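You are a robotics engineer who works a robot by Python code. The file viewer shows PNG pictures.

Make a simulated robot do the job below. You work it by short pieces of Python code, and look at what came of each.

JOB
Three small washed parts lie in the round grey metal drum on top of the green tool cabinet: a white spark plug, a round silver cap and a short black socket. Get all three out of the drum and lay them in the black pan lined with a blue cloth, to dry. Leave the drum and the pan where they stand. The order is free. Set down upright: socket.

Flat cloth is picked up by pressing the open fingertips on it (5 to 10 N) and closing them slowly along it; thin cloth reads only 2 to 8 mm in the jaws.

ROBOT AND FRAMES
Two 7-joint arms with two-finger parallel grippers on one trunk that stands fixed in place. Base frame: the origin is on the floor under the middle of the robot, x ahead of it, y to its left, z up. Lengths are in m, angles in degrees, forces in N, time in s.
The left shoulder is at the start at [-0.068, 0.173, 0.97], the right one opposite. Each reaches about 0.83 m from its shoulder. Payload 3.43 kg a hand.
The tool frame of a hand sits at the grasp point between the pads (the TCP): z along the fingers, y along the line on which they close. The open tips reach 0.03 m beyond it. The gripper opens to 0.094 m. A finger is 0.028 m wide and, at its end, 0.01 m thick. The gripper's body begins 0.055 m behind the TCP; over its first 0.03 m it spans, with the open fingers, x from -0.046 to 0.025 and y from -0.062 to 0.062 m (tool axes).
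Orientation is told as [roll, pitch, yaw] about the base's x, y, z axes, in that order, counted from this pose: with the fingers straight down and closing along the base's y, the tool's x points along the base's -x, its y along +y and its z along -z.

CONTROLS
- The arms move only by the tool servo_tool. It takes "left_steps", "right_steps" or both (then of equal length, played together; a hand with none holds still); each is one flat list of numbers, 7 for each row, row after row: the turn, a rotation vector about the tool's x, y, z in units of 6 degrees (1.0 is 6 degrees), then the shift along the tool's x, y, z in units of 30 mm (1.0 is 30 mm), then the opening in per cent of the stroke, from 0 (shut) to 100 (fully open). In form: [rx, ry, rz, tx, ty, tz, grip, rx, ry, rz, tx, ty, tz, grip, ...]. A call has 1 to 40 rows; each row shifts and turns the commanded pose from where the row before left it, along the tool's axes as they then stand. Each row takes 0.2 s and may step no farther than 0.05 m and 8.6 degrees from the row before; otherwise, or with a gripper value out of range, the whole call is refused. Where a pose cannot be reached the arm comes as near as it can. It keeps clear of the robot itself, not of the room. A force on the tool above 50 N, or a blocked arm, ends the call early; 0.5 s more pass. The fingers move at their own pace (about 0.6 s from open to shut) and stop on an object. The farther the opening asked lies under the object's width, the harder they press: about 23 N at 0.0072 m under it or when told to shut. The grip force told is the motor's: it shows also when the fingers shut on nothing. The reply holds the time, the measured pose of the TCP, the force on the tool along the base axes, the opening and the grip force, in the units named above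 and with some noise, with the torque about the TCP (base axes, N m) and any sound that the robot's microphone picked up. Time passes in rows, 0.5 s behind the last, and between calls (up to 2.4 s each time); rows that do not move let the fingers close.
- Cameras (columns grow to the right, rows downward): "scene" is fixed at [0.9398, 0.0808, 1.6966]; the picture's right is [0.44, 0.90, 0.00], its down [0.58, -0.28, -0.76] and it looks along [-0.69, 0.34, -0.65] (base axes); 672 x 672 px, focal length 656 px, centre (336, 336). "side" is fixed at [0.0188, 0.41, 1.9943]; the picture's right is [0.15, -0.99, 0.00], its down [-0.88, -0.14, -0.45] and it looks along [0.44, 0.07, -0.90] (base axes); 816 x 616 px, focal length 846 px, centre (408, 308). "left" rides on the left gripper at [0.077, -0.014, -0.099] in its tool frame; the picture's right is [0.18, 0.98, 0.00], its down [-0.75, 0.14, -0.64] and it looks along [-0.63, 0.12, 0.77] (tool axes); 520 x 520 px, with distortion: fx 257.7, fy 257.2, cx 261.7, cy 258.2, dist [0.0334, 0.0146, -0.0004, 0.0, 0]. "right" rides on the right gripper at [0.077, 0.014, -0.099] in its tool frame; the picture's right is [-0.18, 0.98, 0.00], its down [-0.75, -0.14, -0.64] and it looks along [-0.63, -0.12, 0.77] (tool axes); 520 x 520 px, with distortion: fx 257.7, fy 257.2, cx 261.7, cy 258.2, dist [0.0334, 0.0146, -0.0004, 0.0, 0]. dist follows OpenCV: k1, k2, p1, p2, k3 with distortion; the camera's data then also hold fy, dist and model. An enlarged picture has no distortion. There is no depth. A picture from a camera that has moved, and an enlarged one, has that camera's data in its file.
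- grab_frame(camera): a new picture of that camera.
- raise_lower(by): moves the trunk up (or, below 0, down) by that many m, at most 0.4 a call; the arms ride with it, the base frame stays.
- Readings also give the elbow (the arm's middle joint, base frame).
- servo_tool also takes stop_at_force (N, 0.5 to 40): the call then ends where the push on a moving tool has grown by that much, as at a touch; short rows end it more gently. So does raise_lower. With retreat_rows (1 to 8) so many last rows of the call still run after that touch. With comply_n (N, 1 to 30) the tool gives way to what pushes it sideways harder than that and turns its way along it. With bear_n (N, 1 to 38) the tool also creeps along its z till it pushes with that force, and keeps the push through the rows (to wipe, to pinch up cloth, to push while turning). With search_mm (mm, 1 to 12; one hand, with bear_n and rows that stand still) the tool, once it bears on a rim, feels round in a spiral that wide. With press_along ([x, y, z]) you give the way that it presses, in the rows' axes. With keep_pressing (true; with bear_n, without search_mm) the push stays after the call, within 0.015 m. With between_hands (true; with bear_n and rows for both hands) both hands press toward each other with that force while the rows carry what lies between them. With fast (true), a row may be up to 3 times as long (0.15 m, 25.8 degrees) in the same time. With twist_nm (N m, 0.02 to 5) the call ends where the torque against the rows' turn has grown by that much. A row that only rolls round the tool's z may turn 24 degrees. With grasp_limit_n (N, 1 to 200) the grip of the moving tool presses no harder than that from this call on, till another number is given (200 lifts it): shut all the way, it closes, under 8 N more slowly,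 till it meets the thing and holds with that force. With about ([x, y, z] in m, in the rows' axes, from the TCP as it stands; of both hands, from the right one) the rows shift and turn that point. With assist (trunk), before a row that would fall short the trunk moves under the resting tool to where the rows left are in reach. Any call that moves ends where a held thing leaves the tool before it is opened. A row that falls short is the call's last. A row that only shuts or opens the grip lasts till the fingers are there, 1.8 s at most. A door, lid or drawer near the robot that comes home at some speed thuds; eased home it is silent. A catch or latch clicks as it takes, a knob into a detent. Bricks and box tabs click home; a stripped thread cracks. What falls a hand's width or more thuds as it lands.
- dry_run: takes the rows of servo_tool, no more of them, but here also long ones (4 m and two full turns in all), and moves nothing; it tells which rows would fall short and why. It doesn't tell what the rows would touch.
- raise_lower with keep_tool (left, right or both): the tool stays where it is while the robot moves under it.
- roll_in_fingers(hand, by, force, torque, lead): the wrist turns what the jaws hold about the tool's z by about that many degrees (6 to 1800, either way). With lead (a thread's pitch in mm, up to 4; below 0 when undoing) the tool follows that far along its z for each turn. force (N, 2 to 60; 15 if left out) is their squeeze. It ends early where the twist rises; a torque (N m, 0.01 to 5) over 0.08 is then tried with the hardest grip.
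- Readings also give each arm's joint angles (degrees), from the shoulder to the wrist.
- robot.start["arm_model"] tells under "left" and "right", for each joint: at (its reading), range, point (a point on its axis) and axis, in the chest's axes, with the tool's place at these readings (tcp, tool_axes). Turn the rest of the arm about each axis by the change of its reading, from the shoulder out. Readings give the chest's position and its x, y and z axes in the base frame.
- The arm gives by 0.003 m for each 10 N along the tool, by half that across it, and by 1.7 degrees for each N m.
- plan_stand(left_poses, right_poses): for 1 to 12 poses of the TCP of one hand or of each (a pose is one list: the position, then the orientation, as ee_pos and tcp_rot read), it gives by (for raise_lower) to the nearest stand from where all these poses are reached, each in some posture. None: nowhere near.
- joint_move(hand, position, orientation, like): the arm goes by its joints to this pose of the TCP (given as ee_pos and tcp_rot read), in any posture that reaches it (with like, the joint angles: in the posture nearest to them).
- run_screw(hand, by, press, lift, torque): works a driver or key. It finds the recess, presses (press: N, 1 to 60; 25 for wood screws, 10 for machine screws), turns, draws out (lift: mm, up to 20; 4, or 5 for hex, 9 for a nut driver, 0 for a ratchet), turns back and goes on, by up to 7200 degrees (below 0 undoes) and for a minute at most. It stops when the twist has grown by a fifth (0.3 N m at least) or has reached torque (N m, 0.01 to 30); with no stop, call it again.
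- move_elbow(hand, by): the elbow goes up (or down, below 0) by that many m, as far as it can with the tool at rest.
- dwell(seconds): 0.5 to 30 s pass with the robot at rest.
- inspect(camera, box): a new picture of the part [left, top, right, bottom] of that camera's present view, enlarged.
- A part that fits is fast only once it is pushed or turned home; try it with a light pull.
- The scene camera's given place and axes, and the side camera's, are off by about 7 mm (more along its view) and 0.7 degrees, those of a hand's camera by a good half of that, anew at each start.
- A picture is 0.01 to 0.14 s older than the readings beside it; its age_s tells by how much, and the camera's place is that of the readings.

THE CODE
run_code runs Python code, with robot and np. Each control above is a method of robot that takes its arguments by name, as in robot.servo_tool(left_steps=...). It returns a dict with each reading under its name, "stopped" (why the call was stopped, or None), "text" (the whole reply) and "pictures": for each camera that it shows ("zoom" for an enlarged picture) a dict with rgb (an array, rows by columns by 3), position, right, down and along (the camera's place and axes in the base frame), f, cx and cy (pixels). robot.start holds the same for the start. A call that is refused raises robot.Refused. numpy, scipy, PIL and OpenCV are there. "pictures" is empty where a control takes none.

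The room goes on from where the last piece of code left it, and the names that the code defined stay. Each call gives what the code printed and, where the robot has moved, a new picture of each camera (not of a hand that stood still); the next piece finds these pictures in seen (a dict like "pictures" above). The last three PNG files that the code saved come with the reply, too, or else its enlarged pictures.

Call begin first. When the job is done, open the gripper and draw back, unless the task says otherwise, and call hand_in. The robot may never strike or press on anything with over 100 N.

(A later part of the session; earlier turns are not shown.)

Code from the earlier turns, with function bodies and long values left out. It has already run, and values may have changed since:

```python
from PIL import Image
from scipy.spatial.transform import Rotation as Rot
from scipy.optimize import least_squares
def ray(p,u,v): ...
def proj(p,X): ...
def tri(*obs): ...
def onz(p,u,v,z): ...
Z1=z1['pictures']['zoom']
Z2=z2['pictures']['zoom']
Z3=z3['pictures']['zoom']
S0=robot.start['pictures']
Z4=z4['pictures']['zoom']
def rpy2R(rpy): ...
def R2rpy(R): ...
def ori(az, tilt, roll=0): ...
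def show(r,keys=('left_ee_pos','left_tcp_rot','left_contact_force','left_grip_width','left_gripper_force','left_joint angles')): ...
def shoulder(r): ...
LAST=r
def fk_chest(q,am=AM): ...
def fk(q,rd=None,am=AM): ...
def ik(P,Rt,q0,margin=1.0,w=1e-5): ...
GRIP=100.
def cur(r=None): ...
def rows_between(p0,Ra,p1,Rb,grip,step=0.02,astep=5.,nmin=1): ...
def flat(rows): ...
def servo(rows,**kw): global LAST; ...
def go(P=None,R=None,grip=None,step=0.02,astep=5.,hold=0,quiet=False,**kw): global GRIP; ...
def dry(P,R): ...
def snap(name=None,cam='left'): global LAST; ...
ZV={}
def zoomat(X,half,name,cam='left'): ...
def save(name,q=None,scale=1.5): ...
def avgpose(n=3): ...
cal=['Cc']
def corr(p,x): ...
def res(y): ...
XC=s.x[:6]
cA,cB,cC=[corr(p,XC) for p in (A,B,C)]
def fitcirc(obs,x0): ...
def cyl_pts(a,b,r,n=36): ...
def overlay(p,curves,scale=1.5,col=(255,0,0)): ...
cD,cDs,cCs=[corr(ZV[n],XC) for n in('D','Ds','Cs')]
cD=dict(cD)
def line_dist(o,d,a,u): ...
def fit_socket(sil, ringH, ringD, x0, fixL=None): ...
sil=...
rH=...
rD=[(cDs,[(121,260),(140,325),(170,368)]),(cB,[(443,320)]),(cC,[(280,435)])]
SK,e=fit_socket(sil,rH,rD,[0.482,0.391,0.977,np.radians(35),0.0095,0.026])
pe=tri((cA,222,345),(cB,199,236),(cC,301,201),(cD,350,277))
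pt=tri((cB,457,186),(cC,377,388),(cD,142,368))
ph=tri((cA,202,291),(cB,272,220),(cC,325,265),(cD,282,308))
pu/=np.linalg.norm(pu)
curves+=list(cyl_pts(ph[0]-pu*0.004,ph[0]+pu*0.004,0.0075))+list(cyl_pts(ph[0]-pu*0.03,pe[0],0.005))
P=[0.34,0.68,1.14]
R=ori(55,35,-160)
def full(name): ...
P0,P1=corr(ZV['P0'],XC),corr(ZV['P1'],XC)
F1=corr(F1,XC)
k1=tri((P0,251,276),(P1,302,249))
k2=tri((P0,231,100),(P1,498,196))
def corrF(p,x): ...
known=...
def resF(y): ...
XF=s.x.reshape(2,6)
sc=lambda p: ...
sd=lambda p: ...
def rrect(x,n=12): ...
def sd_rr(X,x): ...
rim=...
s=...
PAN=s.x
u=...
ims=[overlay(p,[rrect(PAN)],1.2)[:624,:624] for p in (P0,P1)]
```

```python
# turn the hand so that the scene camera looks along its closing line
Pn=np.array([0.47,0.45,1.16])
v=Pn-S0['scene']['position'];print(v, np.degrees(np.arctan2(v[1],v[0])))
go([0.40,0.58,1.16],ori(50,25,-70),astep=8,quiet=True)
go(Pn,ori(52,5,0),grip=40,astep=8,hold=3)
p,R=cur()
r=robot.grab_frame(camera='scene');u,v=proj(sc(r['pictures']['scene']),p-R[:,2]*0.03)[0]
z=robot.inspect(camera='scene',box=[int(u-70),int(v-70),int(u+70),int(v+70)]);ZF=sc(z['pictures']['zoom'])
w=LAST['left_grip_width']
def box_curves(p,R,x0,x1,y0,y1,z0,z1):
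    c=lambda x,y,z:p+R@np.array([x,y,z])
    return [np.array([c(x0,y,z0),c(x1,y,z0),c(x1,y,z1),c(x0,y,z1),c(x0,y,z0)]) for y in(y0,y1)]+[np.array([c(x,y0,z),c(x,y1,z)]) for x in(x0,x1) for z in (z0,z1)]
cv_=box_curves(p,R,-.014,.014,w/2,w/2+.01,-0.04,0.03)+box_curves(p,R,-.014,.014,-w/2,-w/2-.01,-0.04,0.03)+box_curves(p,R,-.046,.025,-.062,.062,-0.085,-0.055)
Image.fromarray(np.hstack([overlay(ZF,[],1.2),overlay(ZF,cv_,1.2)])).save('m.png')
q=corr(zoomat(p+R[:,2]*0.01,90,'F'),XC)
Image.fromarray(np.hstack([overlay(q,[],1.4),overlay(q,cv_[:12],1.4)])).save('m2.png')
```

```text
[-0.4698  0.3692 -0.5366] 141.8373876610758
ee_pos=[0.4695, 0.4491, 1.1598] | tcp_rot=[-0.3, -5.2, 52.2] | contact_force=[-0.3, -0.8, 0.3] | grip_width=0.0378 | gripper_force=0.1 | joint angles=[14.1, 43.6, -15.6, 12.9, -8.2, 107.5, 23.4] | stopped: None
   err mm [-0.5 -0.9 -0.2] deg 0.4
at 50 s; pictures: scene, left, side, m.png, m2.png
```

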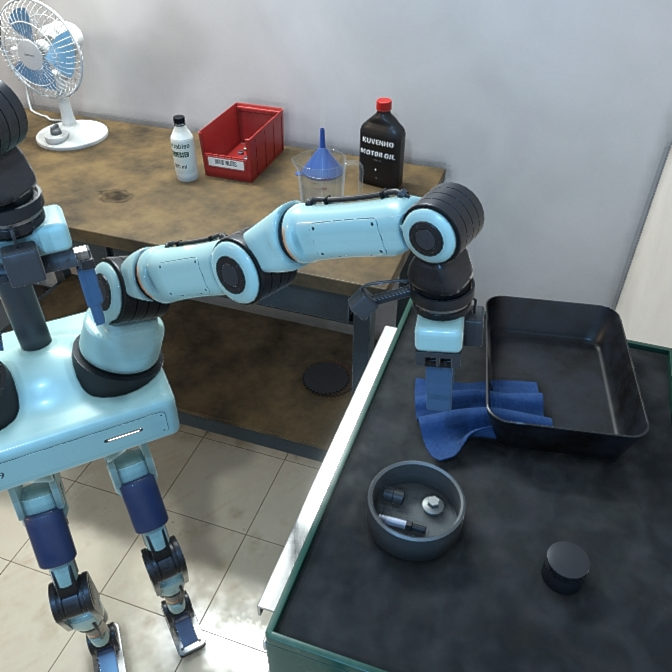

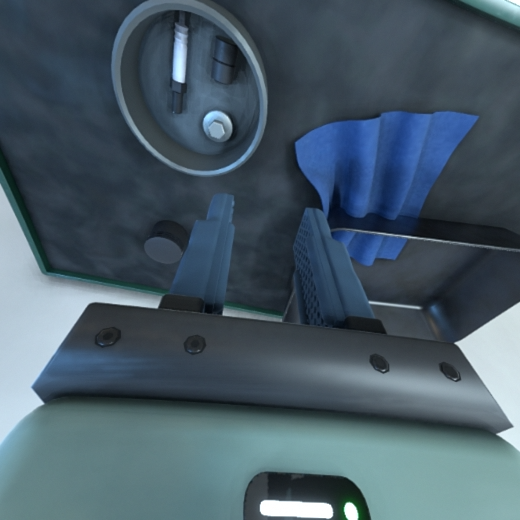

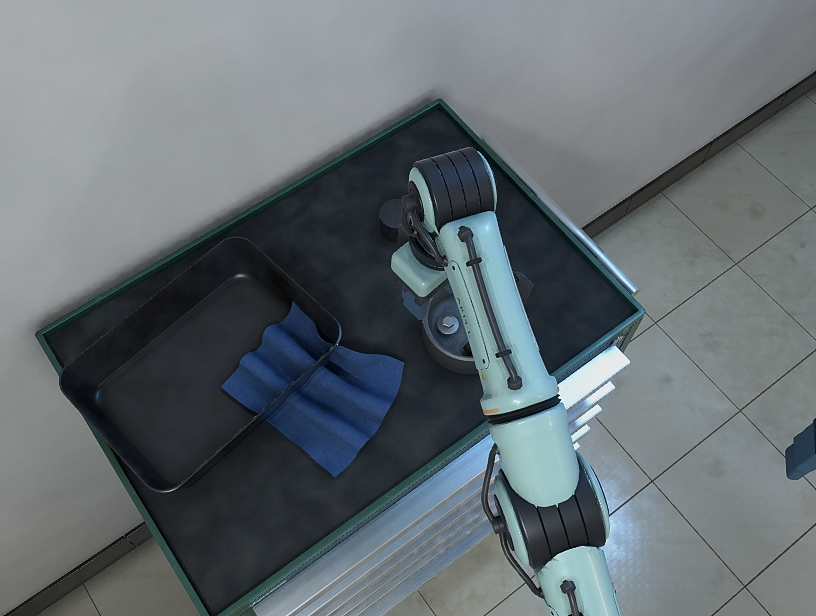

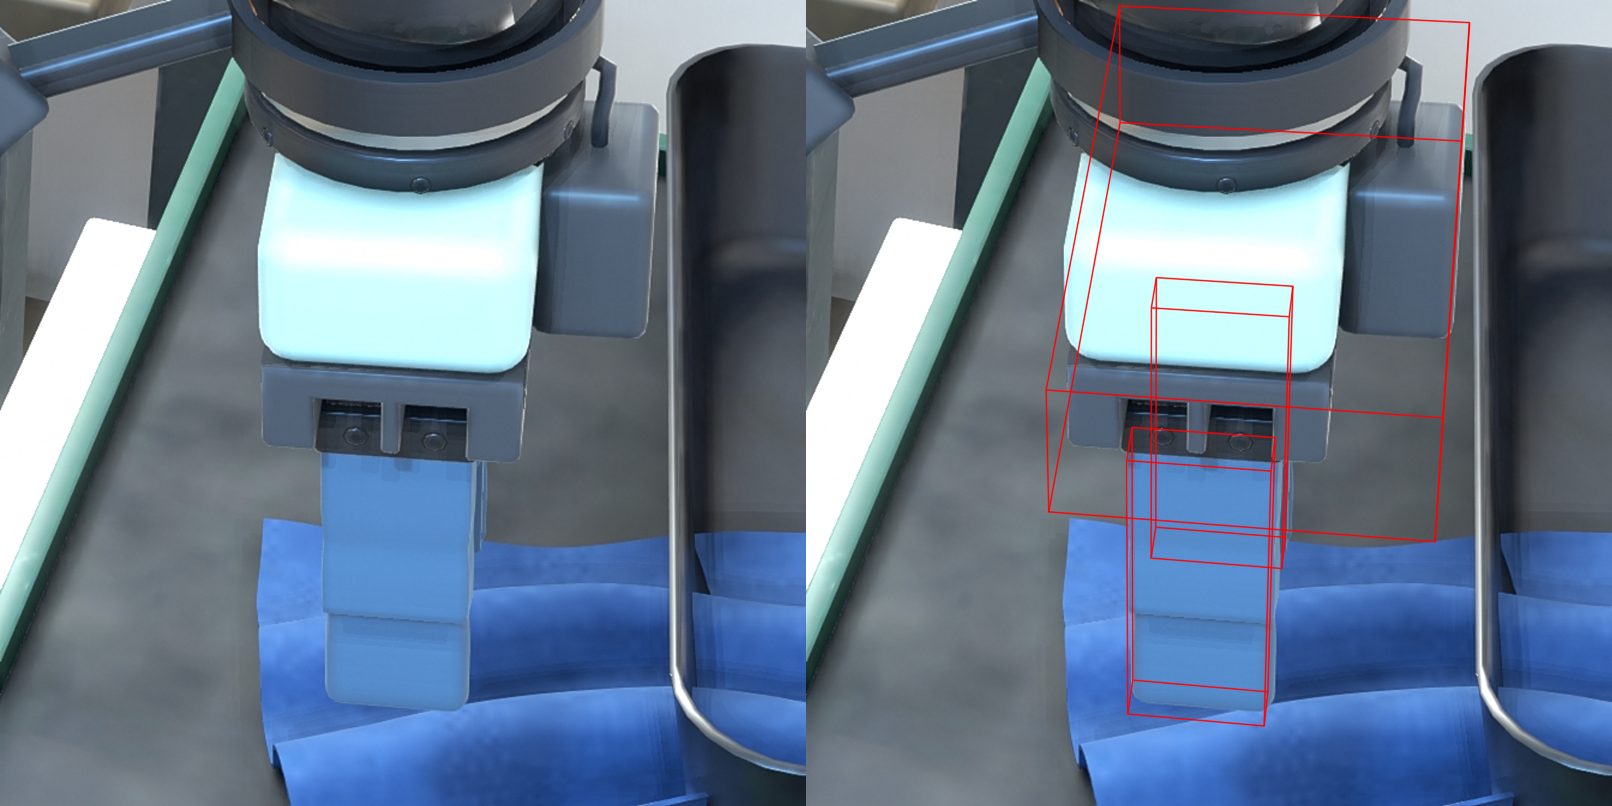

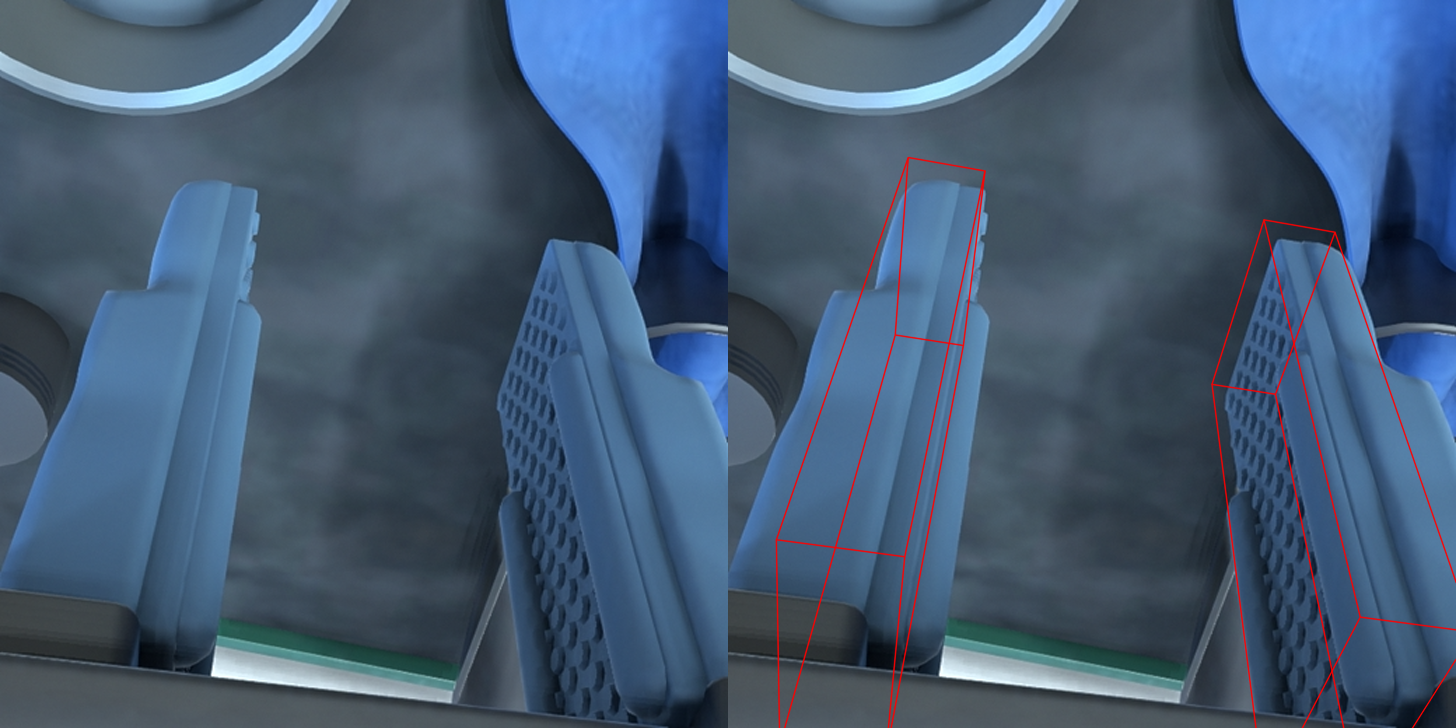

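```python
cc=corr(ZV['Cc'],XC)
V=np.array([onz(cc,u,v,0.9845) for u,v in [(241,306),(324,364),(322,460),(235,500),(151,447),(153,346)]])
cen=V.mean(0);print(cen,np.linalg.norm(V-cen,axis=1),np.degrees(np.arctan2(*(V-cen)[:,1::-1].T)))
def boxpts(x0,x1,y0,y1,z0,z1,h=0.002):
    ax=[np.linspace(a,b,max(2,int(abs(b-a)/h)+1)) for a,b in((x0,x1),(y0,y1),(z0,z1))]
    G=np.stack(np.meshgrid(*ax,indexing='ij'),-1);m=np.zeros(G.shape[:3],bool)
    m[[0,-1]]=True;m[:,[0,-1]]=True;m[:,:,[0,-1]]=True
    return G[m]
_body=np.vstack([boxpts(-.046,.025,-.062,.062,-.11,-.055,.004),boxpts(-.04,.04,-.04,.04,-.24,-.11,.006)])
_cam=boxpts(.065,.105,-.036,.004,-.13,-.085,.005)
def handpts(w):
    f=[]
    for s in(1,-1):
        f+=[boxpts(-.014,.014,s*w/2,s*(w/2+.010),.006,.03),boxpts(-.0145,.0145,s*w/2,s*(w/2+.015),-.012,.007),boxpts(-.0145,.0145,s*w/2,s*(w/2+.018),-.055,-.012)]
    return {'fing':np.vstack(f),'body':_body,'cam':_cam}
DRC=np.array([0.516,0.4025]);DFZ=0.9675;TZ=0.963;PFZ=0.966
def d_drum(X):
    r=np.hypot(*(X[:,:2]-DRC).T);ri=0.0553+0.0015*np.clip((X[:,2]-DFZ)/0.038,0,1)
    dr=np.maximum(ri-r,r-0.063);dz=X[:,2]-1.006
    return np.where((dr>0)&(dz>0),np.hypot(dr,dz),np.maximum(dr,dz))
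def d_pan(X):
    s=sd_rr(X,PAN)+0.022*np.clip((PAN[2]-X[:,2])/0.066,0,1)
    dr=np.abs(s+0.001)-0.003;dz=X[:,2]-PAN[2]-0.001
    return np.where((dr>0)&(dz>0),np.hypot(dr,dz),np.maximum(dr,dz))
def d_cyl(X,a,b,r):
    a=np.array(a);b=np.array(b);L=np.linalg.norm(b-a);u=(b-a)/L;s=(X-a)@u
    dr=np.linalg.norm(X-a-np.outer(s,u),axis=1)-r;dz=np.abs(s-L/2)-L/2
    return np.where((dr>0)&(dz>0),np.hypot(dr,dz),np.maximum(dr,dz))
su=np.array([np.cos(SK[3]),np.sin(SK[3]),0]);SC=np.array([0.481,0.391,0.977])
OBJ={'socket':lambda X:d_cyl(X,SC-su*0.013,SC+su*0.013,0.0096),
     'plug':lambda X:np.minimum(d_cyl(X,pt[0],pe[0],0.005),d_cyl(X,ph[0]-pu*.004,ph[0]+pu*.004,0.008)),
     'cap':lambda X:np.minimum(d_cyl(X,[0.5152,0.4308,DFZ],[0.5152,0.4308,0.977],0.0142),d_cyl(X,[0.5152,0.4308,DFZ],[0.5152,0.4308,0.986],0.007))}
def clear(P,R,w,objs=None):
    H={k:v@R.T+P for k,v in handpts(w).items()};out={}
    for k,X in H.items():
        out[k]=dict(drum=round(d_drum(X).min()*1000,1),pan=round(d_pan(X).min()*1000,1),zmin=round(X[:,2].min(),4))
    allX=np.vstack(list(H.values()))
    for k,f in (OBJ if objs is None else objs).items(): out[k]=round(f(allX).min()*1000,1)
    return str(out).replace('np.float64','')
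def grasp_pose(X,az,t,back,zc,roll=0):
    # lowest (trailing) tip corner lies `back` behind X along az, at height zc
    R=ori(az,t,0);d=np.array([np.cos(np.radians(az)),np.sin(np.radians(az)),0])
    C=np.array([X[0],X[1],zc])-d*back
    return C-R@np.array([0.014,0,0.03]),ori(az,t,roll)
CAP=np.array([0.5152,0.4308,0.977])
for az in (0,15,45,75,90,105):
  for t in (12,18):
    for nm,back,zc,w in(('hex',0.008,0.978,0.023),('disc',0.011,0.9685,0.036)):
        P,R=grasp_pose(CAP,az,t,back,zc);q,e1,e2=ik(P,R,[15,35,-5,60,-15,60,10])
        print(az,t,nm,round(q[3]),clear(P,R,w)[:60],clear(P,R,w)[-60:])
```

```text
[0.5158 0.4313 0.9845] [0.0081 0.0081 0.0082 0.0081 0.0083 0.0082] [  15.2986  -44.3906 -103.4761 -164.4565  136.1896   74.8748]
0 12 hex 59 {'fing': {'drum': (-0.0), 'pan': (104.0), 'zmin': (0.978)},  ': (1.0716)}, 'socket': (17.1), 'plug': (9.5), 'cap': (1.0)}
0 12 disc 61 {'fing': {'drum': (-3.3), 'pan': (96.3), 'zmin': (0.9685)},  n': (1.0621)}, 'socket': (7.8), 'plug': (4.0), 'cap': (3.8)}
0 18 hex 68 {'fing': {'drum': (-0.9), 'pan': (102.0), 'zmin': (0.978)},  : (1.0593)}, 'socket': (16.2), 'plug': (11.8), 'cap': (1.0)}
0 18 disc 70 {'fing': {'drum': (-3.4), 'pan': (94.2), 'zmin': (0.9685)},  n': (1.0498)}, 'socket': (5.7), 'plug': (4.9), 'cap': (3.8)}
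15 12 hex 61 {'fing': {'drum': (-0.0), 'pan': (108.2), 'zmin': (0.978)},  : (1.0716)}, 'socket': (20.5), 'plug': (11.5), 'cap': (1.0)}
15 12 disc 63 {'fing': {'drum': (-3.6), 'pan': (101.7), 'zmin': (0.9685)}, ': (1.0621)}, 'socket': (14.0), 'plug': (3.0), 'cap': (3.8)}
15 18 hex 71 {'fing': {'drum': (0.9), 'pan': (108.2), 'zmin': (0.978)}, ' : (1.0593)}, 'socket': (19.3), 'plug': (12.9), 'cap': (1.0)}
15 18 disc 73 {'fing': {'drum': (-3.5), 'pan': (101.7), 'zmin': (0.9685)}, ': (1.0498)}, 'socket': (11.9), 'plug': (3.6), 'cap': (3.8)}
45 12 hex 60 {'fing': {'drum': (-1.3), 'pan': (108.1), 'zmin': (0.978)},  : (1.0716)}, 'socket': (29.3), 'plug': (14.2), 'cap': (1.0)}
45 12 disc 62 {'fing': {'drum': (-3.7), 'pan': (104.4), 'zmin': (0.9685)}, ': (1.0621)}, 'socket': (25.2), 'plug': (6.6), 'cap': (3.8)}
45 18 hex 70 {'fing': {'drum': (-0.7), 'pan': (110.3), 'zmin': (0.978)},  : (1.0593)}, 'socket': (27.7), 'plug': (14.2), 'cap': (1.0)}
45 18 disc 71 {'fing': {'drum': (-3.4), 'pan': (107.5), 'zmin': (0.9685)}, ': (1.0498)}, 'socket': (22.9), 'plug': (5.9), 'cap': (3.8)}
75 12 hex 53 {'fing': {'drum': (0.8), 'pan': (114.7), 'zmin': (0.978)}, ' : (1.0716)}, 'socket': (22.6), 'plug': (13.6), 'cap': (1.0)}
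75 12 disc 55 {'fing': {'drum': (-1.0), 'pan': (115.9), 'zmin': (0.9685)}, ': (1.0621)}, 'socket': (17.6), 'plug': (5.8), 'cap': (3.8)}
75 18 hex 61 {'fing': {'drum': (1.6), 'pan': (119.2), 'zmin': (0.978)}, ' : (1.0593)}, 'socket': (21.6), 'plug': (13.5), 'cap': (1.0)}
75 18 disc 63 {'fing': {'drum': (-0.3), 'pan': (121.6), 'zmin': (0.9685)}, ': (1.0498)}, 'socket': (15.5), 'plug': (5.0), 'cap': (3.8)}
90 12 hex 48 {'fing': {'drum': (3.3), 'pan': (120.9), 'zmin': (0.978)}, ' : (1.0716)}, 'socket': (18.1), 'plug': (17.6), 'cap': (1.0)}
90 12 disc 50 {'fing': {'drum': (2.4), 'pan': (124.5), 'zmin': (0.9685)},  : (1.0621)}, 'socket': (11.0), 'plug': (12.3), 'cap': (3.8)}
90 18 hex 53 {'fing': {'drum': (4.1), 'pan': (125.9), 'zmin': (0.978)}, ' : (1.0593)}, 'socket': (17.3), 'plug': (17.3), 'cap': (1.0)}
90 18 disc 55 {'fing': {'drum': (3.2), 'pan': (130.6), 'zmin': (0.9685)},  ': (1.0498)}, 'socket': (9.4), 'plug': (11.1), 'cap': (3.8)}
105 12 hex 41 {'fing': {'drum': (1.3), 'pan': (128.1), 'zmin': (0.978)}, ' : (1.0716)}, 'socket': (15.9), 'plug': (22.7), 'cap': (1.0)}
105 12 disc 43 {'fing': {'drum': (-0.3), 'pan': (133.0), 'zmin': (0.9685)}, ': (1.0621)}, 'socket': (6.3), 'plug': (17.8), 'cap': (3.8)}
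105 18 hex 43 {'fing': {'drum': (2.0), 'pan': (133.2), 'zmin': (0.978)}, ' : (1.0593)}, 'socket': (15.3), 'plug': (22.3), 'cap': (1.0)}
105 18 disc 45 {'fing': {'drum': (0.4), 'pan': (139.3), 'zmin': (0.9685)},  ': (1.0498)}, 'socket': (4.6), 'plug': (16.5), 'cap': (3.8)}
at 50 s; pictures: none, as the robot has not moved
```

```python
def settle(n=4,pr=False):
    global LAST
    ps=[];Rs=[];ws=[];fs=[]
    for i in range(n):
        r=robot.dwell(seconds=0.5);p,R=cur(r);ps.append(p);Rs.append(R);ws.append(r['left_grip_width']);fs.append(r.get('left_mean force',r['left_contact_force']))
    LAST=dict(r);LAST['left_ee_pos']=list(np.round(np.mean(ps,0),5));LAST['left_tcp_rot']=list(np.round(R2rpy(Rot.from_matrix(Rs).mean().as_matrix()),2))
    if pr: print('settled',np.array(LAST['left_ee_pos']),np.array(LAST['left_tcp_rot']),'sd',np.std(ps,0)*1000,'w',round(np.mean(ws),4),'F',np.mean(fs,0))
    return cur()
CAMP=np.array([0.077,-0.014,-0.099])
def hview(X,half,name):
    # enlarged hand view whose pose is rebuilt from the averaged TCP reading
    q=dict(zoomat(X,half,name));p,R=cur()
    q['position']=p+R@CT['p']
    for k in('right','down','along'): q[k]=R@CT[k]
    q['tcp']=(p,R);q=corr(q,XC);ZV[name+'c']=q;return q
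# camera in tool frame, mean over the views so far
vs=[ZV[n] for n in cal]
CT={'p':np.mean([v['tcp'][1].T@(v['position']-v['tcp'][0]) for v in vs],0)}
for k in('right','down','along'): CT[k]=np.mean([v['tcp'][1].T@v[k] for v in vs],0)
print(CT)
def finger_curves(P,R,w,z0=0.005): return box_curves(P,R,-.014,.014,w/2,w/2+.01,z0,0.03)+box_curves(P,R,-.014,.014,-w/2,-w/2-.01,z0,0.03)
pct=lambda w:w/0.0942*100
GP,GR=grasp_pose(CAP,91,18,0.0115,0.9685)
print(GP,clear(GP,GR,0.036))
go([0.49,0.41,1.10],ori(70,15,0),astep=8,quiet=True)
go(GP-GR[:,2]*0.05,GR,grip=pct(0.036),hold=2)
settle(4,True);go(GP-GR[:,2]*0.05,GR,hold=1,quiet=True);settle(4,True);print(GP-GR[:,2]*0.05)
q=hview(CAP,70,'g')
capc=list(cyl_pts([0.5152,0.4308,0.9735],[0.5152,0.4308,0.977],0.0142));drumc=list(cyl_pts([0.516,0.4025,0.9675],[0.516,0.4025,1.005],0.0555))
Image.fromarray(overlay(q,capc+drumc+finger_curves(GP,GR,0.036,0.0299),1.6)).save('m.png')
```

```text
{'p': array([ 0.0773, -0.0144, -0.0987]), 'right': array([ 0.1837,  0.983 , -0.0001]), 'down': array([-0.7538,  0.1408, -0.6418]), 'along': array([-0.6309,  0.118 ,  0.7669])}
[0.5153 0.4233 1.0014] {'fing': {'drum': (3.8), 'pan': (131.8), 'zmin': (0.9685)}, 'body': {'drum': (39.9), 'pan': (114.0), 'zmin': (1.0459)}, 'cam': {'drum': (54.7), 'pan': (231.4), 'zmin': (1.0498)}, 'socket': (8.6), 'plug': (11.1), 'cap': (3.8)}
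ee_pos=[0.5155, 0.4067, 1.0467] | tcp_rot=[0.1, -18.3, 91.2] | contact_force=[0.3, 0.4, -0.4] | grip_width=0.0359 | gripper_force=0.0 | joint angles=[-2.9, 41.4, -27.5, 50.5, -18.1, 77.0, 76.9] | stopped: None
   err mm [-0.1 -1.2 -2.2] deg 0.39
settled [0.5156 0.4065 1.0469] [  0.1 -18.3  91.2] sd [0. 0. 0.] w 0.0359 F [-0.2425 -0.125   0.0475]
settled [0.5152 0.4091 1.0504] [  0.2 -18.   90.7] sd [0. 0. 0.] w 0.0359 F [-0.0375  0.11   -0.165 ]
[0.5156 0.4079 1.0489]
at 58 s; pictures: scene, left, side, m.png
```

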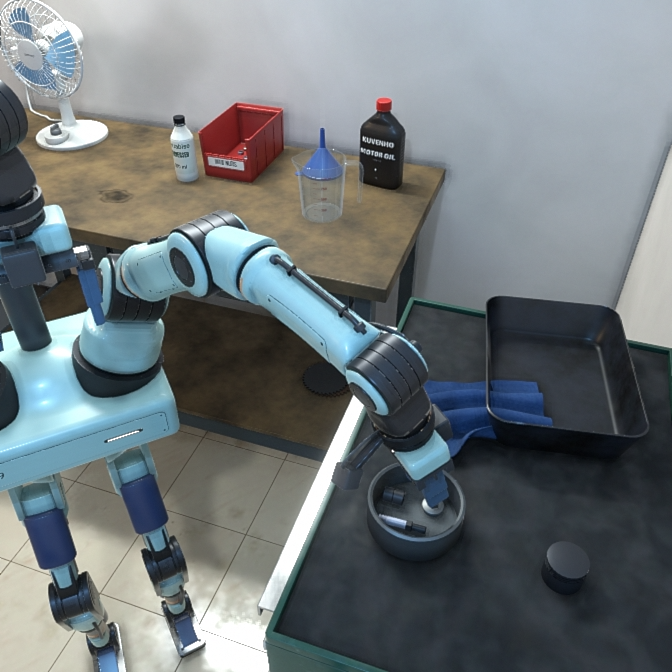

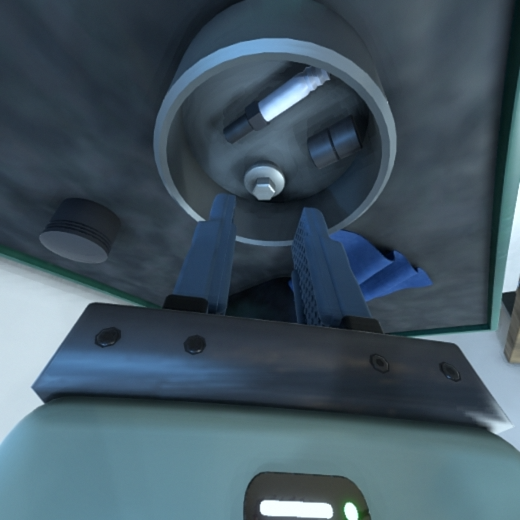

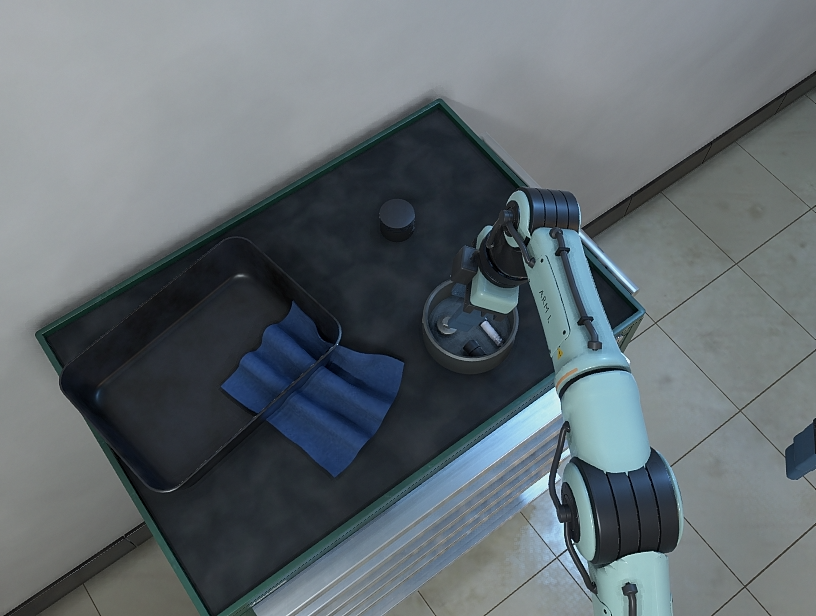

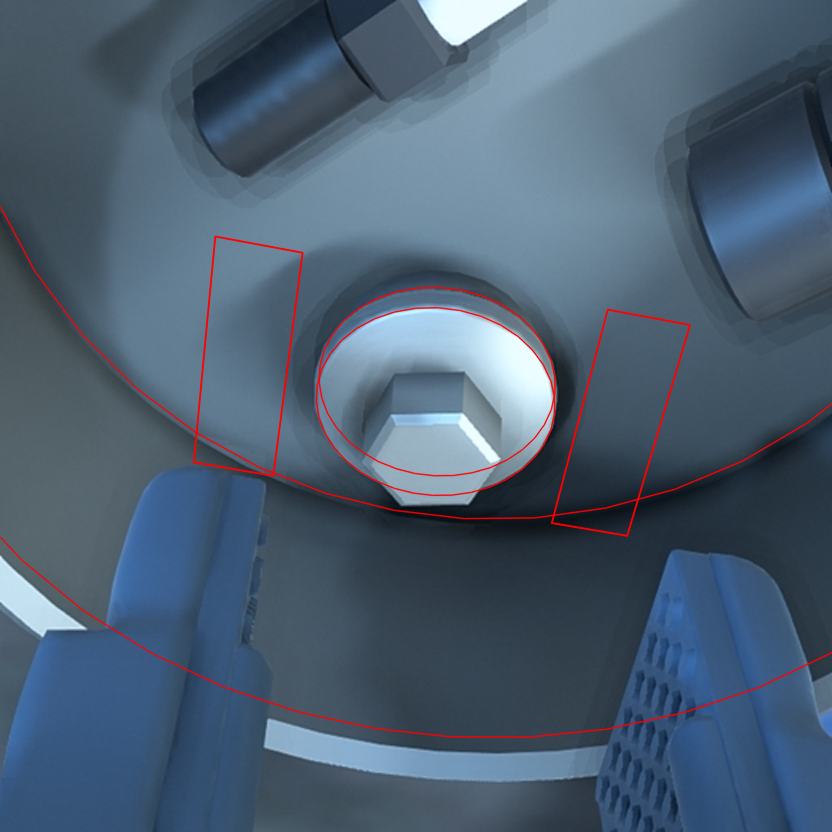

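```python
r=go(GP-GR[:,2]*0.006,GR,step=0.005,stop_at_force=3)
settle(1,True)
q=hview(CAP,70,'g');p,R=cur()
Image.fromarray(overlay(q,capc+drumc+finger_curves(p,R,0.036,0.0299),1.6)).save('m.png')
```

```text
ee_pos=[0.5151, 0.4214, 1.0079] | tcp_rot=[-0.2, -17.8, 90.9] | contact_force=[-0.7, 0.2, 0.2] | grip_width=0.0359 | gripper_force=0.1 | joint angles=[-0.6, 42.6, -27.3, 54.9, -17.4, 70.3, 76.9] | stopped: None
   err mm [-0.3 -0.1  0.8] deg 0.32
settled [0.5148 0.4217 1.0078] [ -0.2 -17.8  90.9] sd [0. 0. 0.] w 0.0359 F [-0.01 -0.03 -0.23]
at 61 s; pictures: scene, left, side, m.png
```

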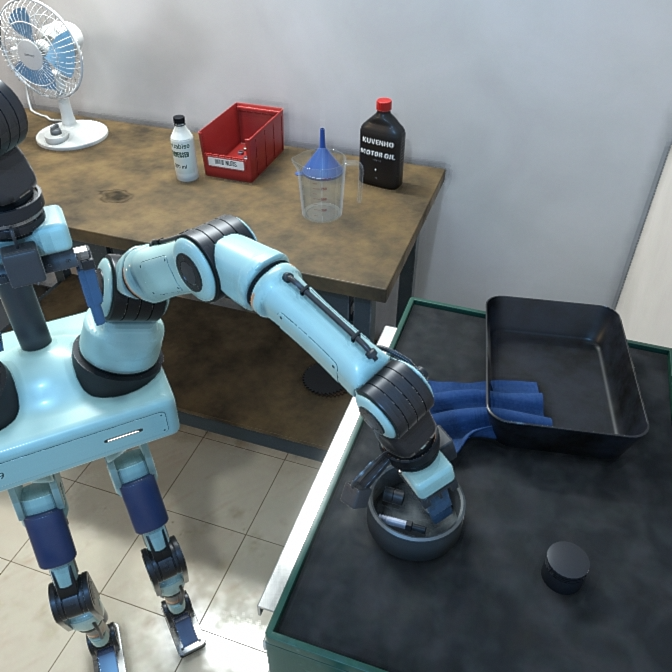

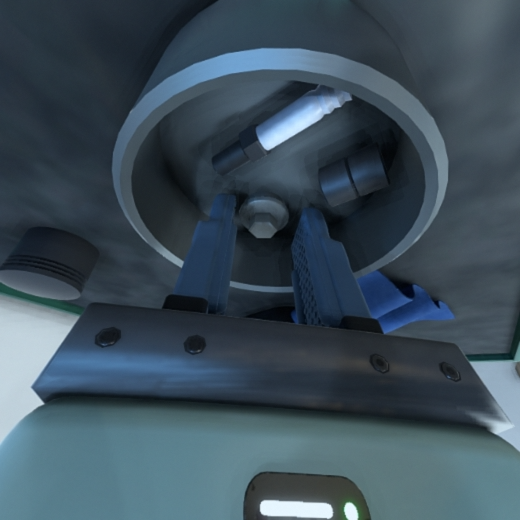

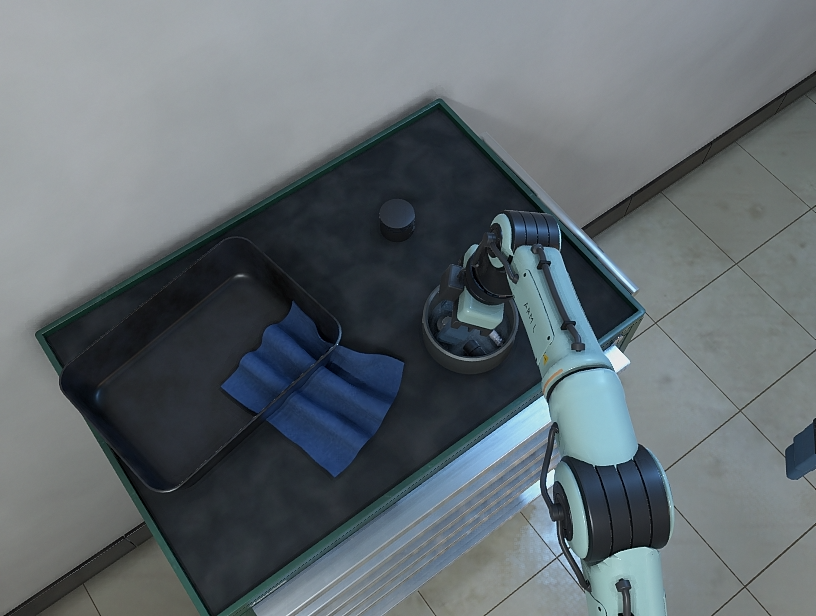

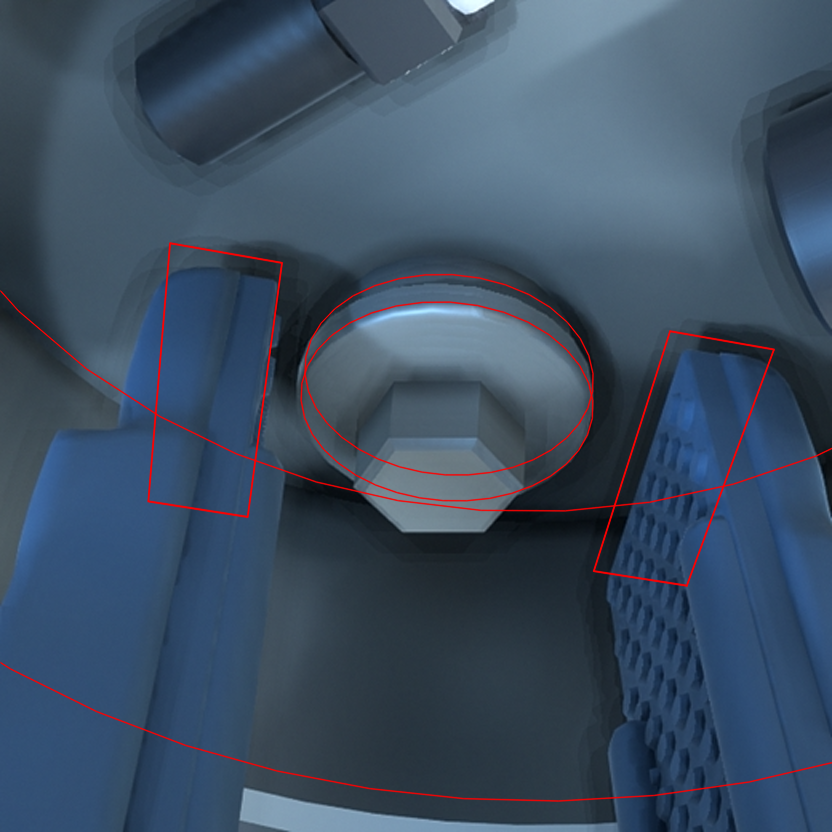

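```python
def lowest(w=0.03):
    p,R=cur();return min((p+R@np.array([sx*.014,sy*(w/2+.01),.03]))[2] for sx in(1,-1) for sy in(1,-1))
r=go(GP+np.array([0.0003,0,-0.005]),GR,step=0.0012,stop_at_force=2)
print(r['text'][:900])
settle(1,True);print('lowest corner',lowest())
```

```text
ee_pos=[0.516, 0.4221, 1.0006] | tcp_rot=[0.1, -17.9, 91.1] | contact_force=[0.2, 0.5, -0.6] | grip_width=0.036 | gripper_force=0.5 | joint angles=[-0.3, 43.4, -27.4, 55.0, -17.3, 69.7, 77.2] | stopped: stopped in row 9 (left hand): the force on the tool changed by as much as was asked; the commanded pose now lies on the row's line, as far along as the tool got
   err mm [ 0.4 -1.2  4.2] deg 0.19
clock: 63.5
left_ee_pos: [0.516, 0.4221, 1.0006]
left_tcp_rot: [0.1, -17.9, 91.1]
left_contact_force: [0.2, 0.5, -0.6]
left_moment: [0.0, 0.0, 0.0]
left_grip_width: 0.036
left_gripper_force: 0.5
left_joint angles: [-0.3, 43.4, -27.4, 55.0, -17.3, 69.7, 77.2]
left_elbow: [0.238, 0.2613, 1.2417]
right_ee_pos: [0.2927, 0.0491, 1.2716]
right_tcp_rot: [-0.2, 0.1, 0.1]
right_contact_force: [0.7, -0.4, -0.2]
right_moment: [0.01, -0.04, -0.03]
right_grip_width: 0.0941
right_gripper_force: 0.0
right_joint angles: [-51.4, 24.0, 0.4, 62.7, -16.2, 106.6, 48.3]
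right_elbow: [0.1021, -0.1467, 1.3616]
left joints allow a turn about the tool's z of: [260.0, -120.0]
trunk travel left (down, up): [-0.335, 0.0]
chest position: [-0.0493, 0.0004, 1.0635]
chest axes: [[0.9978, 0.0, -0.067], [0.0, 1.0, 0.0], [0.067, 0.0, 0.9978]]
stopped in row 9 (left hand): the force on the tool changed by as much as was ask
settled [0.516  0.422  1.0006] [  0.1 -17.9  91.1] sd [0. 0. 0.] w 0.036 F [-0.04 -0.09  0.03]
lowest corner 0.9677076975975952
at 64 s; pictures: scene, left, side
```

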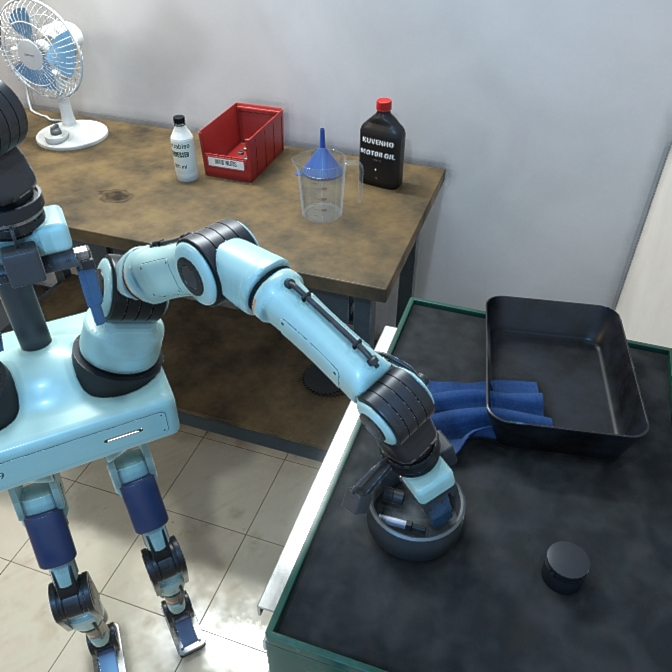

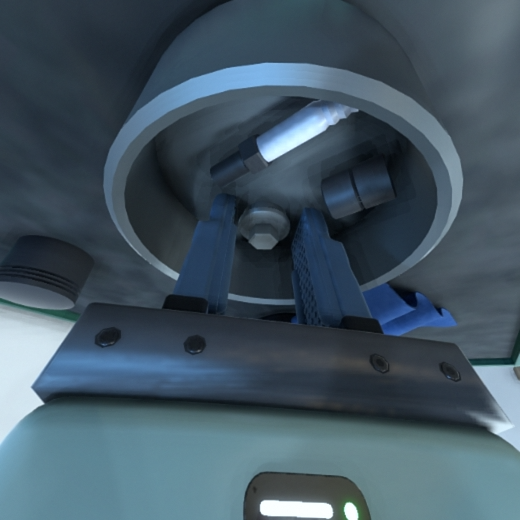

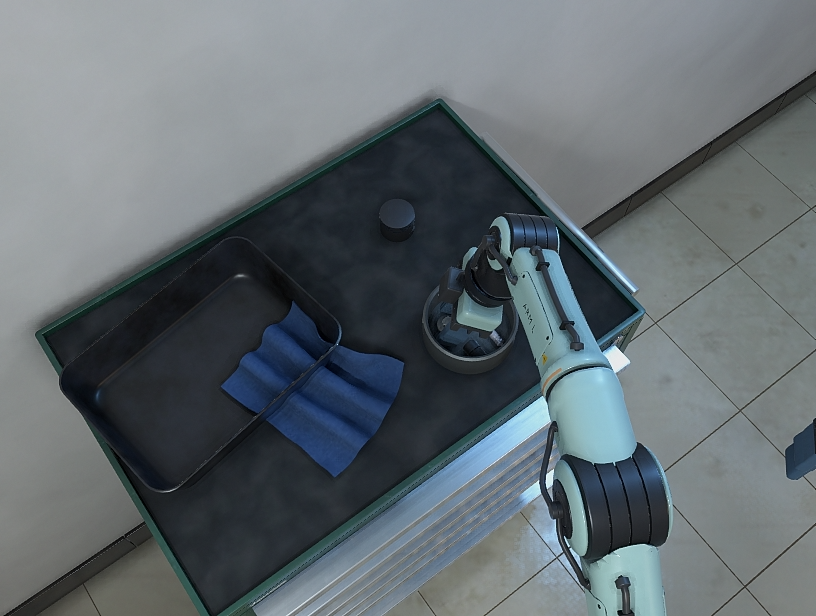

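```python
def grip(g,n=4,**kw):
    global GRIP
    GRIP=g;r=servo([[0,0,0,0,0,0,g]]*n,**kw);show(r);return r
r=grip(0,6,grasp_limit_n=15)
p,R=cur();CAPG=(p.copy(),R.copy())
go(p+[0,-0.003,0.015],R,step=0.004,hold=2)
q=hview(CAP+[0,-0.003,0.015],60,'g')
```

```text
ee_pos=[0.516, 0.422, 1.0006] | tcp_rot=[0.1, -17.9, 91.1] | contact_force=[-0.6, -0.5, 1.0] | grip_width=0.0273 | gripper_force=14.0 | joint angles=[-0.3, 43.4, -27.4, 55.0, -17.3, 69.7, 77.2] | stopped: None
ee_pos=[0.5147, 0.4187, 1.0142] | tcp_rot=[0.0, -17.9, 91.1] | contact_force=[0.2, -0.3, -0.2] | grip_width=0.0273 | gripper_force=13.4 | joint angles=[-1.0, 42.7, -27.5, 53.7, -17.4, 71.9, 77.0] | stopped: None
   err mm [-1.3 -0.3 -1.4] deg 0.1
at 67 s; pictures: scene, left, side, 170_zoom.png
```

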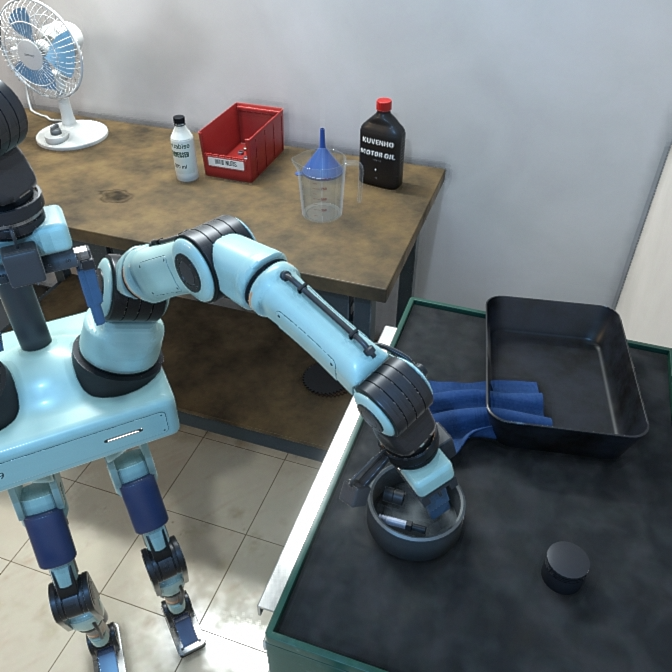

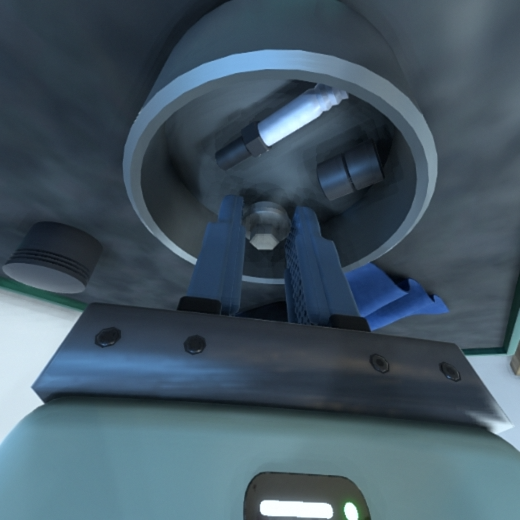

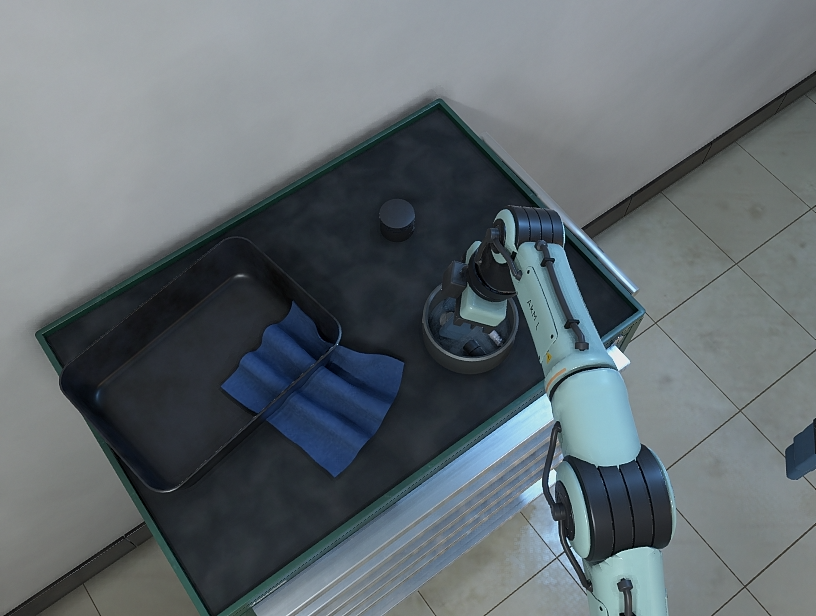

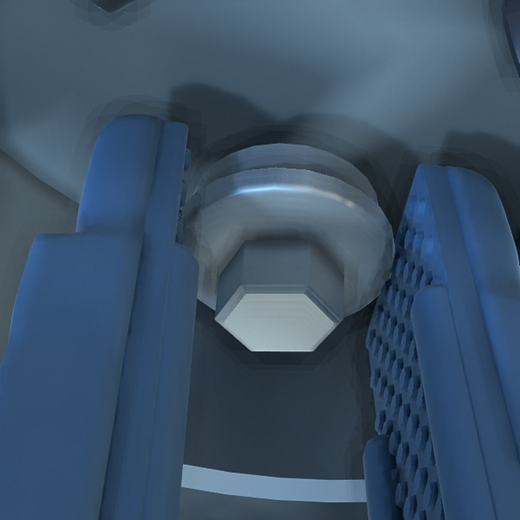

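```python
ua=np.array([np.cos(PAN[3]),np.sin(PAN[3]),0]);ub=np.array([-np.sin(PAN[3]),np.cos(PAN[3]),0])
pan=lambda a,b,z=PFZ:np.array([PAN[0],PAN[1],z])+a*ua+b*ub
def topan(X): d=np.array(X)-pan(0,0);return np.round([d@ua,d@ub,X[2]],4)
rel=CAPG[1].T@(np.array([0.5152,0.4308,0.9672])-CAPG[0]);print(rel)
Rp=ori(58,20,0);Pp=pan(-0.083,-0.035)-Rp@rel
print(Pp,clear(Pp,Rp,0.04,{}),ik(Pp,Rp,[40,35,-5,50,-10,60,0]))
Rh=ori(58,28,0);Ph=pan(-0.083,-0.035,1.055)-Rh@rel
print(Ph,clear(Ph,Rh,0.04,{}),ik(Ph,Rh,[40,35,-5,50,-10,60,0]))
p,R=cur()
go(p+[0,-0.015,0.07],R,step=0.01)
go([0.42,0.52,1.095],ori(62,24,0),step=0.015)
print(dry(Ph,Rh))
go(Ph,Rh,step=0.015,hold=2)
```

```text
[0.0019 0.0006 0.0345]
[0.3078 0.734  0.9991] {'fing': {'drum': (283.2), 'pan': (12.0), 'zmin': (0.9661)}, 'body': {'drum': (257.0), 'pan': (9.4), 'zmin': (1.0422)}, 'cam': {'drum': (258.8), 'pan': (32.2), 'zmin': (1.043)}} (array([53.2952, 34.6869, -6.1563, 49.3377, -3.7369, 57.0685, -0.2602]), np.float64(2.1426719574194344e-07), np.float64(0.00012545324961657858))
[0.3054 0.7302 1.0863] {'fing': {'drum': (296.5), 'pan': (39.6), 'zmin': (1.0533)}, 'body': {'drum': (276.5), 'pan': (90.3), 'zmin': (1.1232)}, 'cam': {'drum': (276.2), 'pan': (102.1), 'zmin': (1.1121)}} (array([50.6683, 24.8225, -7.5556, 53.6404, -4.4364, 54.7536,  0.176 ]), np.float64(5.612755453951701e-07), np.float64(0.00022438114182655092))
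ee_pos=[0.5175, 0.4044, 1.083] | tcp_rot=[0.1, -17.9, 91.1] | contact_force=[0.4, -0.5, -0.2] | grip_width=0.0273 | gripper_force=13.9 | joint angles=[-2.9, 42.1, -27.5, 42.5, -17.2, 84.2, 74.8] | stopped: None
   err mm [ 2.8  0.7 -1.2] deg 0.1
ee_pos=[0.4195, 0.5188, 1.0952] | tcp_rot=[-0.2, -24.1, 62.2] | contact_force=[-0.3, -0.3, -0.4] | grip_width=0.0273 | gripper_force=13.9 | joint angles=[4.2, 16.9, -26.6, 76.5, -24.1, 55.6, 40.5] | stopped: None
   err mm [-0.5 -1.2  0.2] deg 0.24
every row is in reach
ee_pos=[0.3056, 0.7307, 1.0881] | tcp_rot=[0.0, -28.3, 57.8] | contact_force=[-0.2, -0.6, -0.3] | grip_width=0.0273 | gripper_force=13.7 | joint angles=[43.2, 25.8, -21.4, 53.0, 5.1, 55.1, -4.5] | stopped: None
   err mm [0.2 0.5 1.8] deg 0.36
at 76 s; pictures: scene, left, side
```

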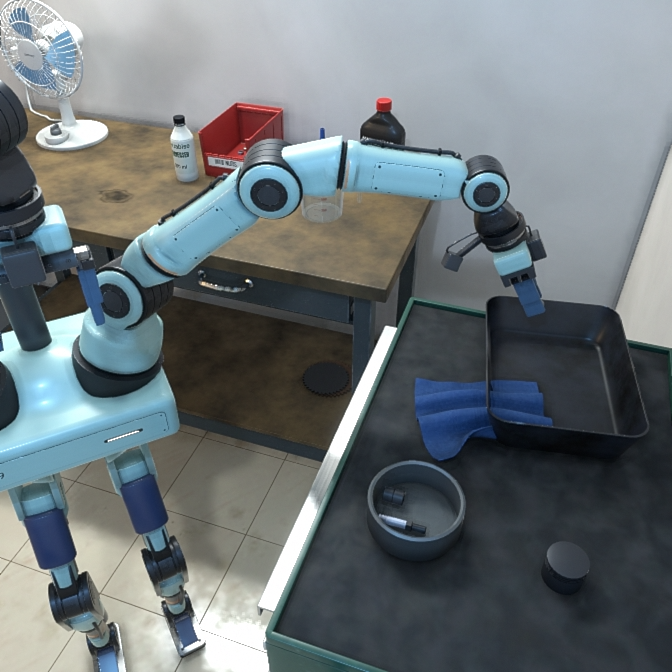

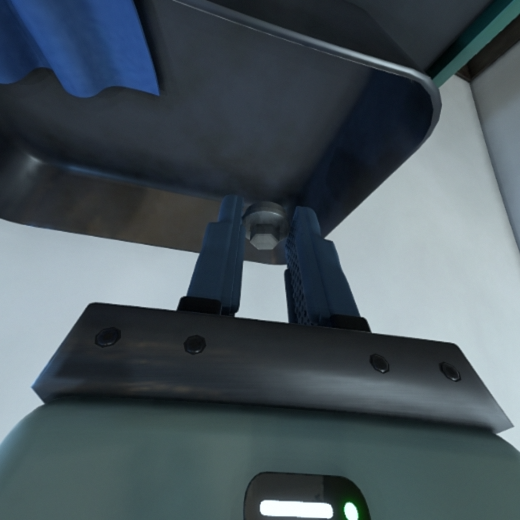

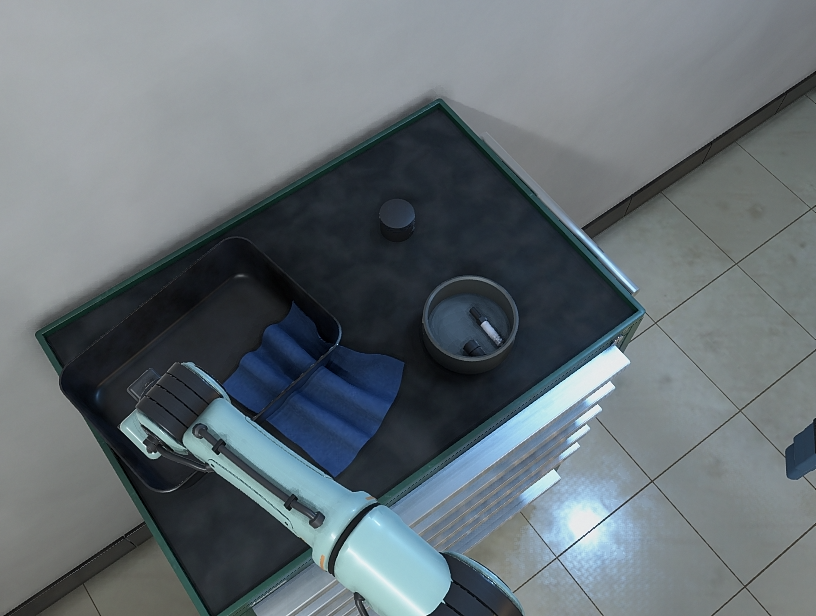

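```python
Rp=ori(58,18.5,0);Pp=pan(-0.080,-0.033)-Rp@rel
print(dry(Pp,Rp))
r=go(Pp+[0,0,0.012],Rp,step=0.005,astep=1,stop_at_force=3)
if not r['stopped']:
    r=go(Pp+[0,0,-0.008],Rp,step=0.0012,stop_at_force=2)
settle(1,True);p,R=cur();print('lowest',lowest(),'cap base',topan(p+R@rel))
q=hview(p+R@rel,70,'g')
```

```text
every row is in reach
ee_pos=[0.3104, 0.7346, 1.0105] | tcp_rot=[-0.1, -18.4, 57.9] | contact_force=[-0.6, 0.5, 0.1] | grip_width=0.0273 | gripper_force=13.8 | joint angles=[47.8, 37.9, -19.9, 42.1, 7.7, 63.8, -4.7] | stopped: None
   err mm [-1.5 -0.1 -0.8] deg 0.19
ee_pos=[0.3113, 0.7343, 0.997] | tcp_rot=[-0.1, -18.2, 58.4] | contact_force=[-0.4, 0.0, 1.1] | grip_width=0.0273 | gripper_force=13.2 | joint angles=[47.6, 38.3, -20.0, 44.0, 7.7, 61.6, -4.2] | stopped: stopped in row 16 (left hand): the force on the tool changed by as much as was asked; the commanded pose now lies on the row's line, as far along as the tool got
   err mm [-0.6 -0.4  5.7] deg 0.48
settled [0.3113 0.7343 0.997 ] [ -0.1 -18.2  58.4] sd [0. 0. 0.] w 0.0273 F [ 0.15 -0.23  0.12]
lowest 0.964086742672575 cap base [-0.0802 -0.0338  0.9636]
at 84 s; pictures: scene, left, side, 182_zoom.png
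```

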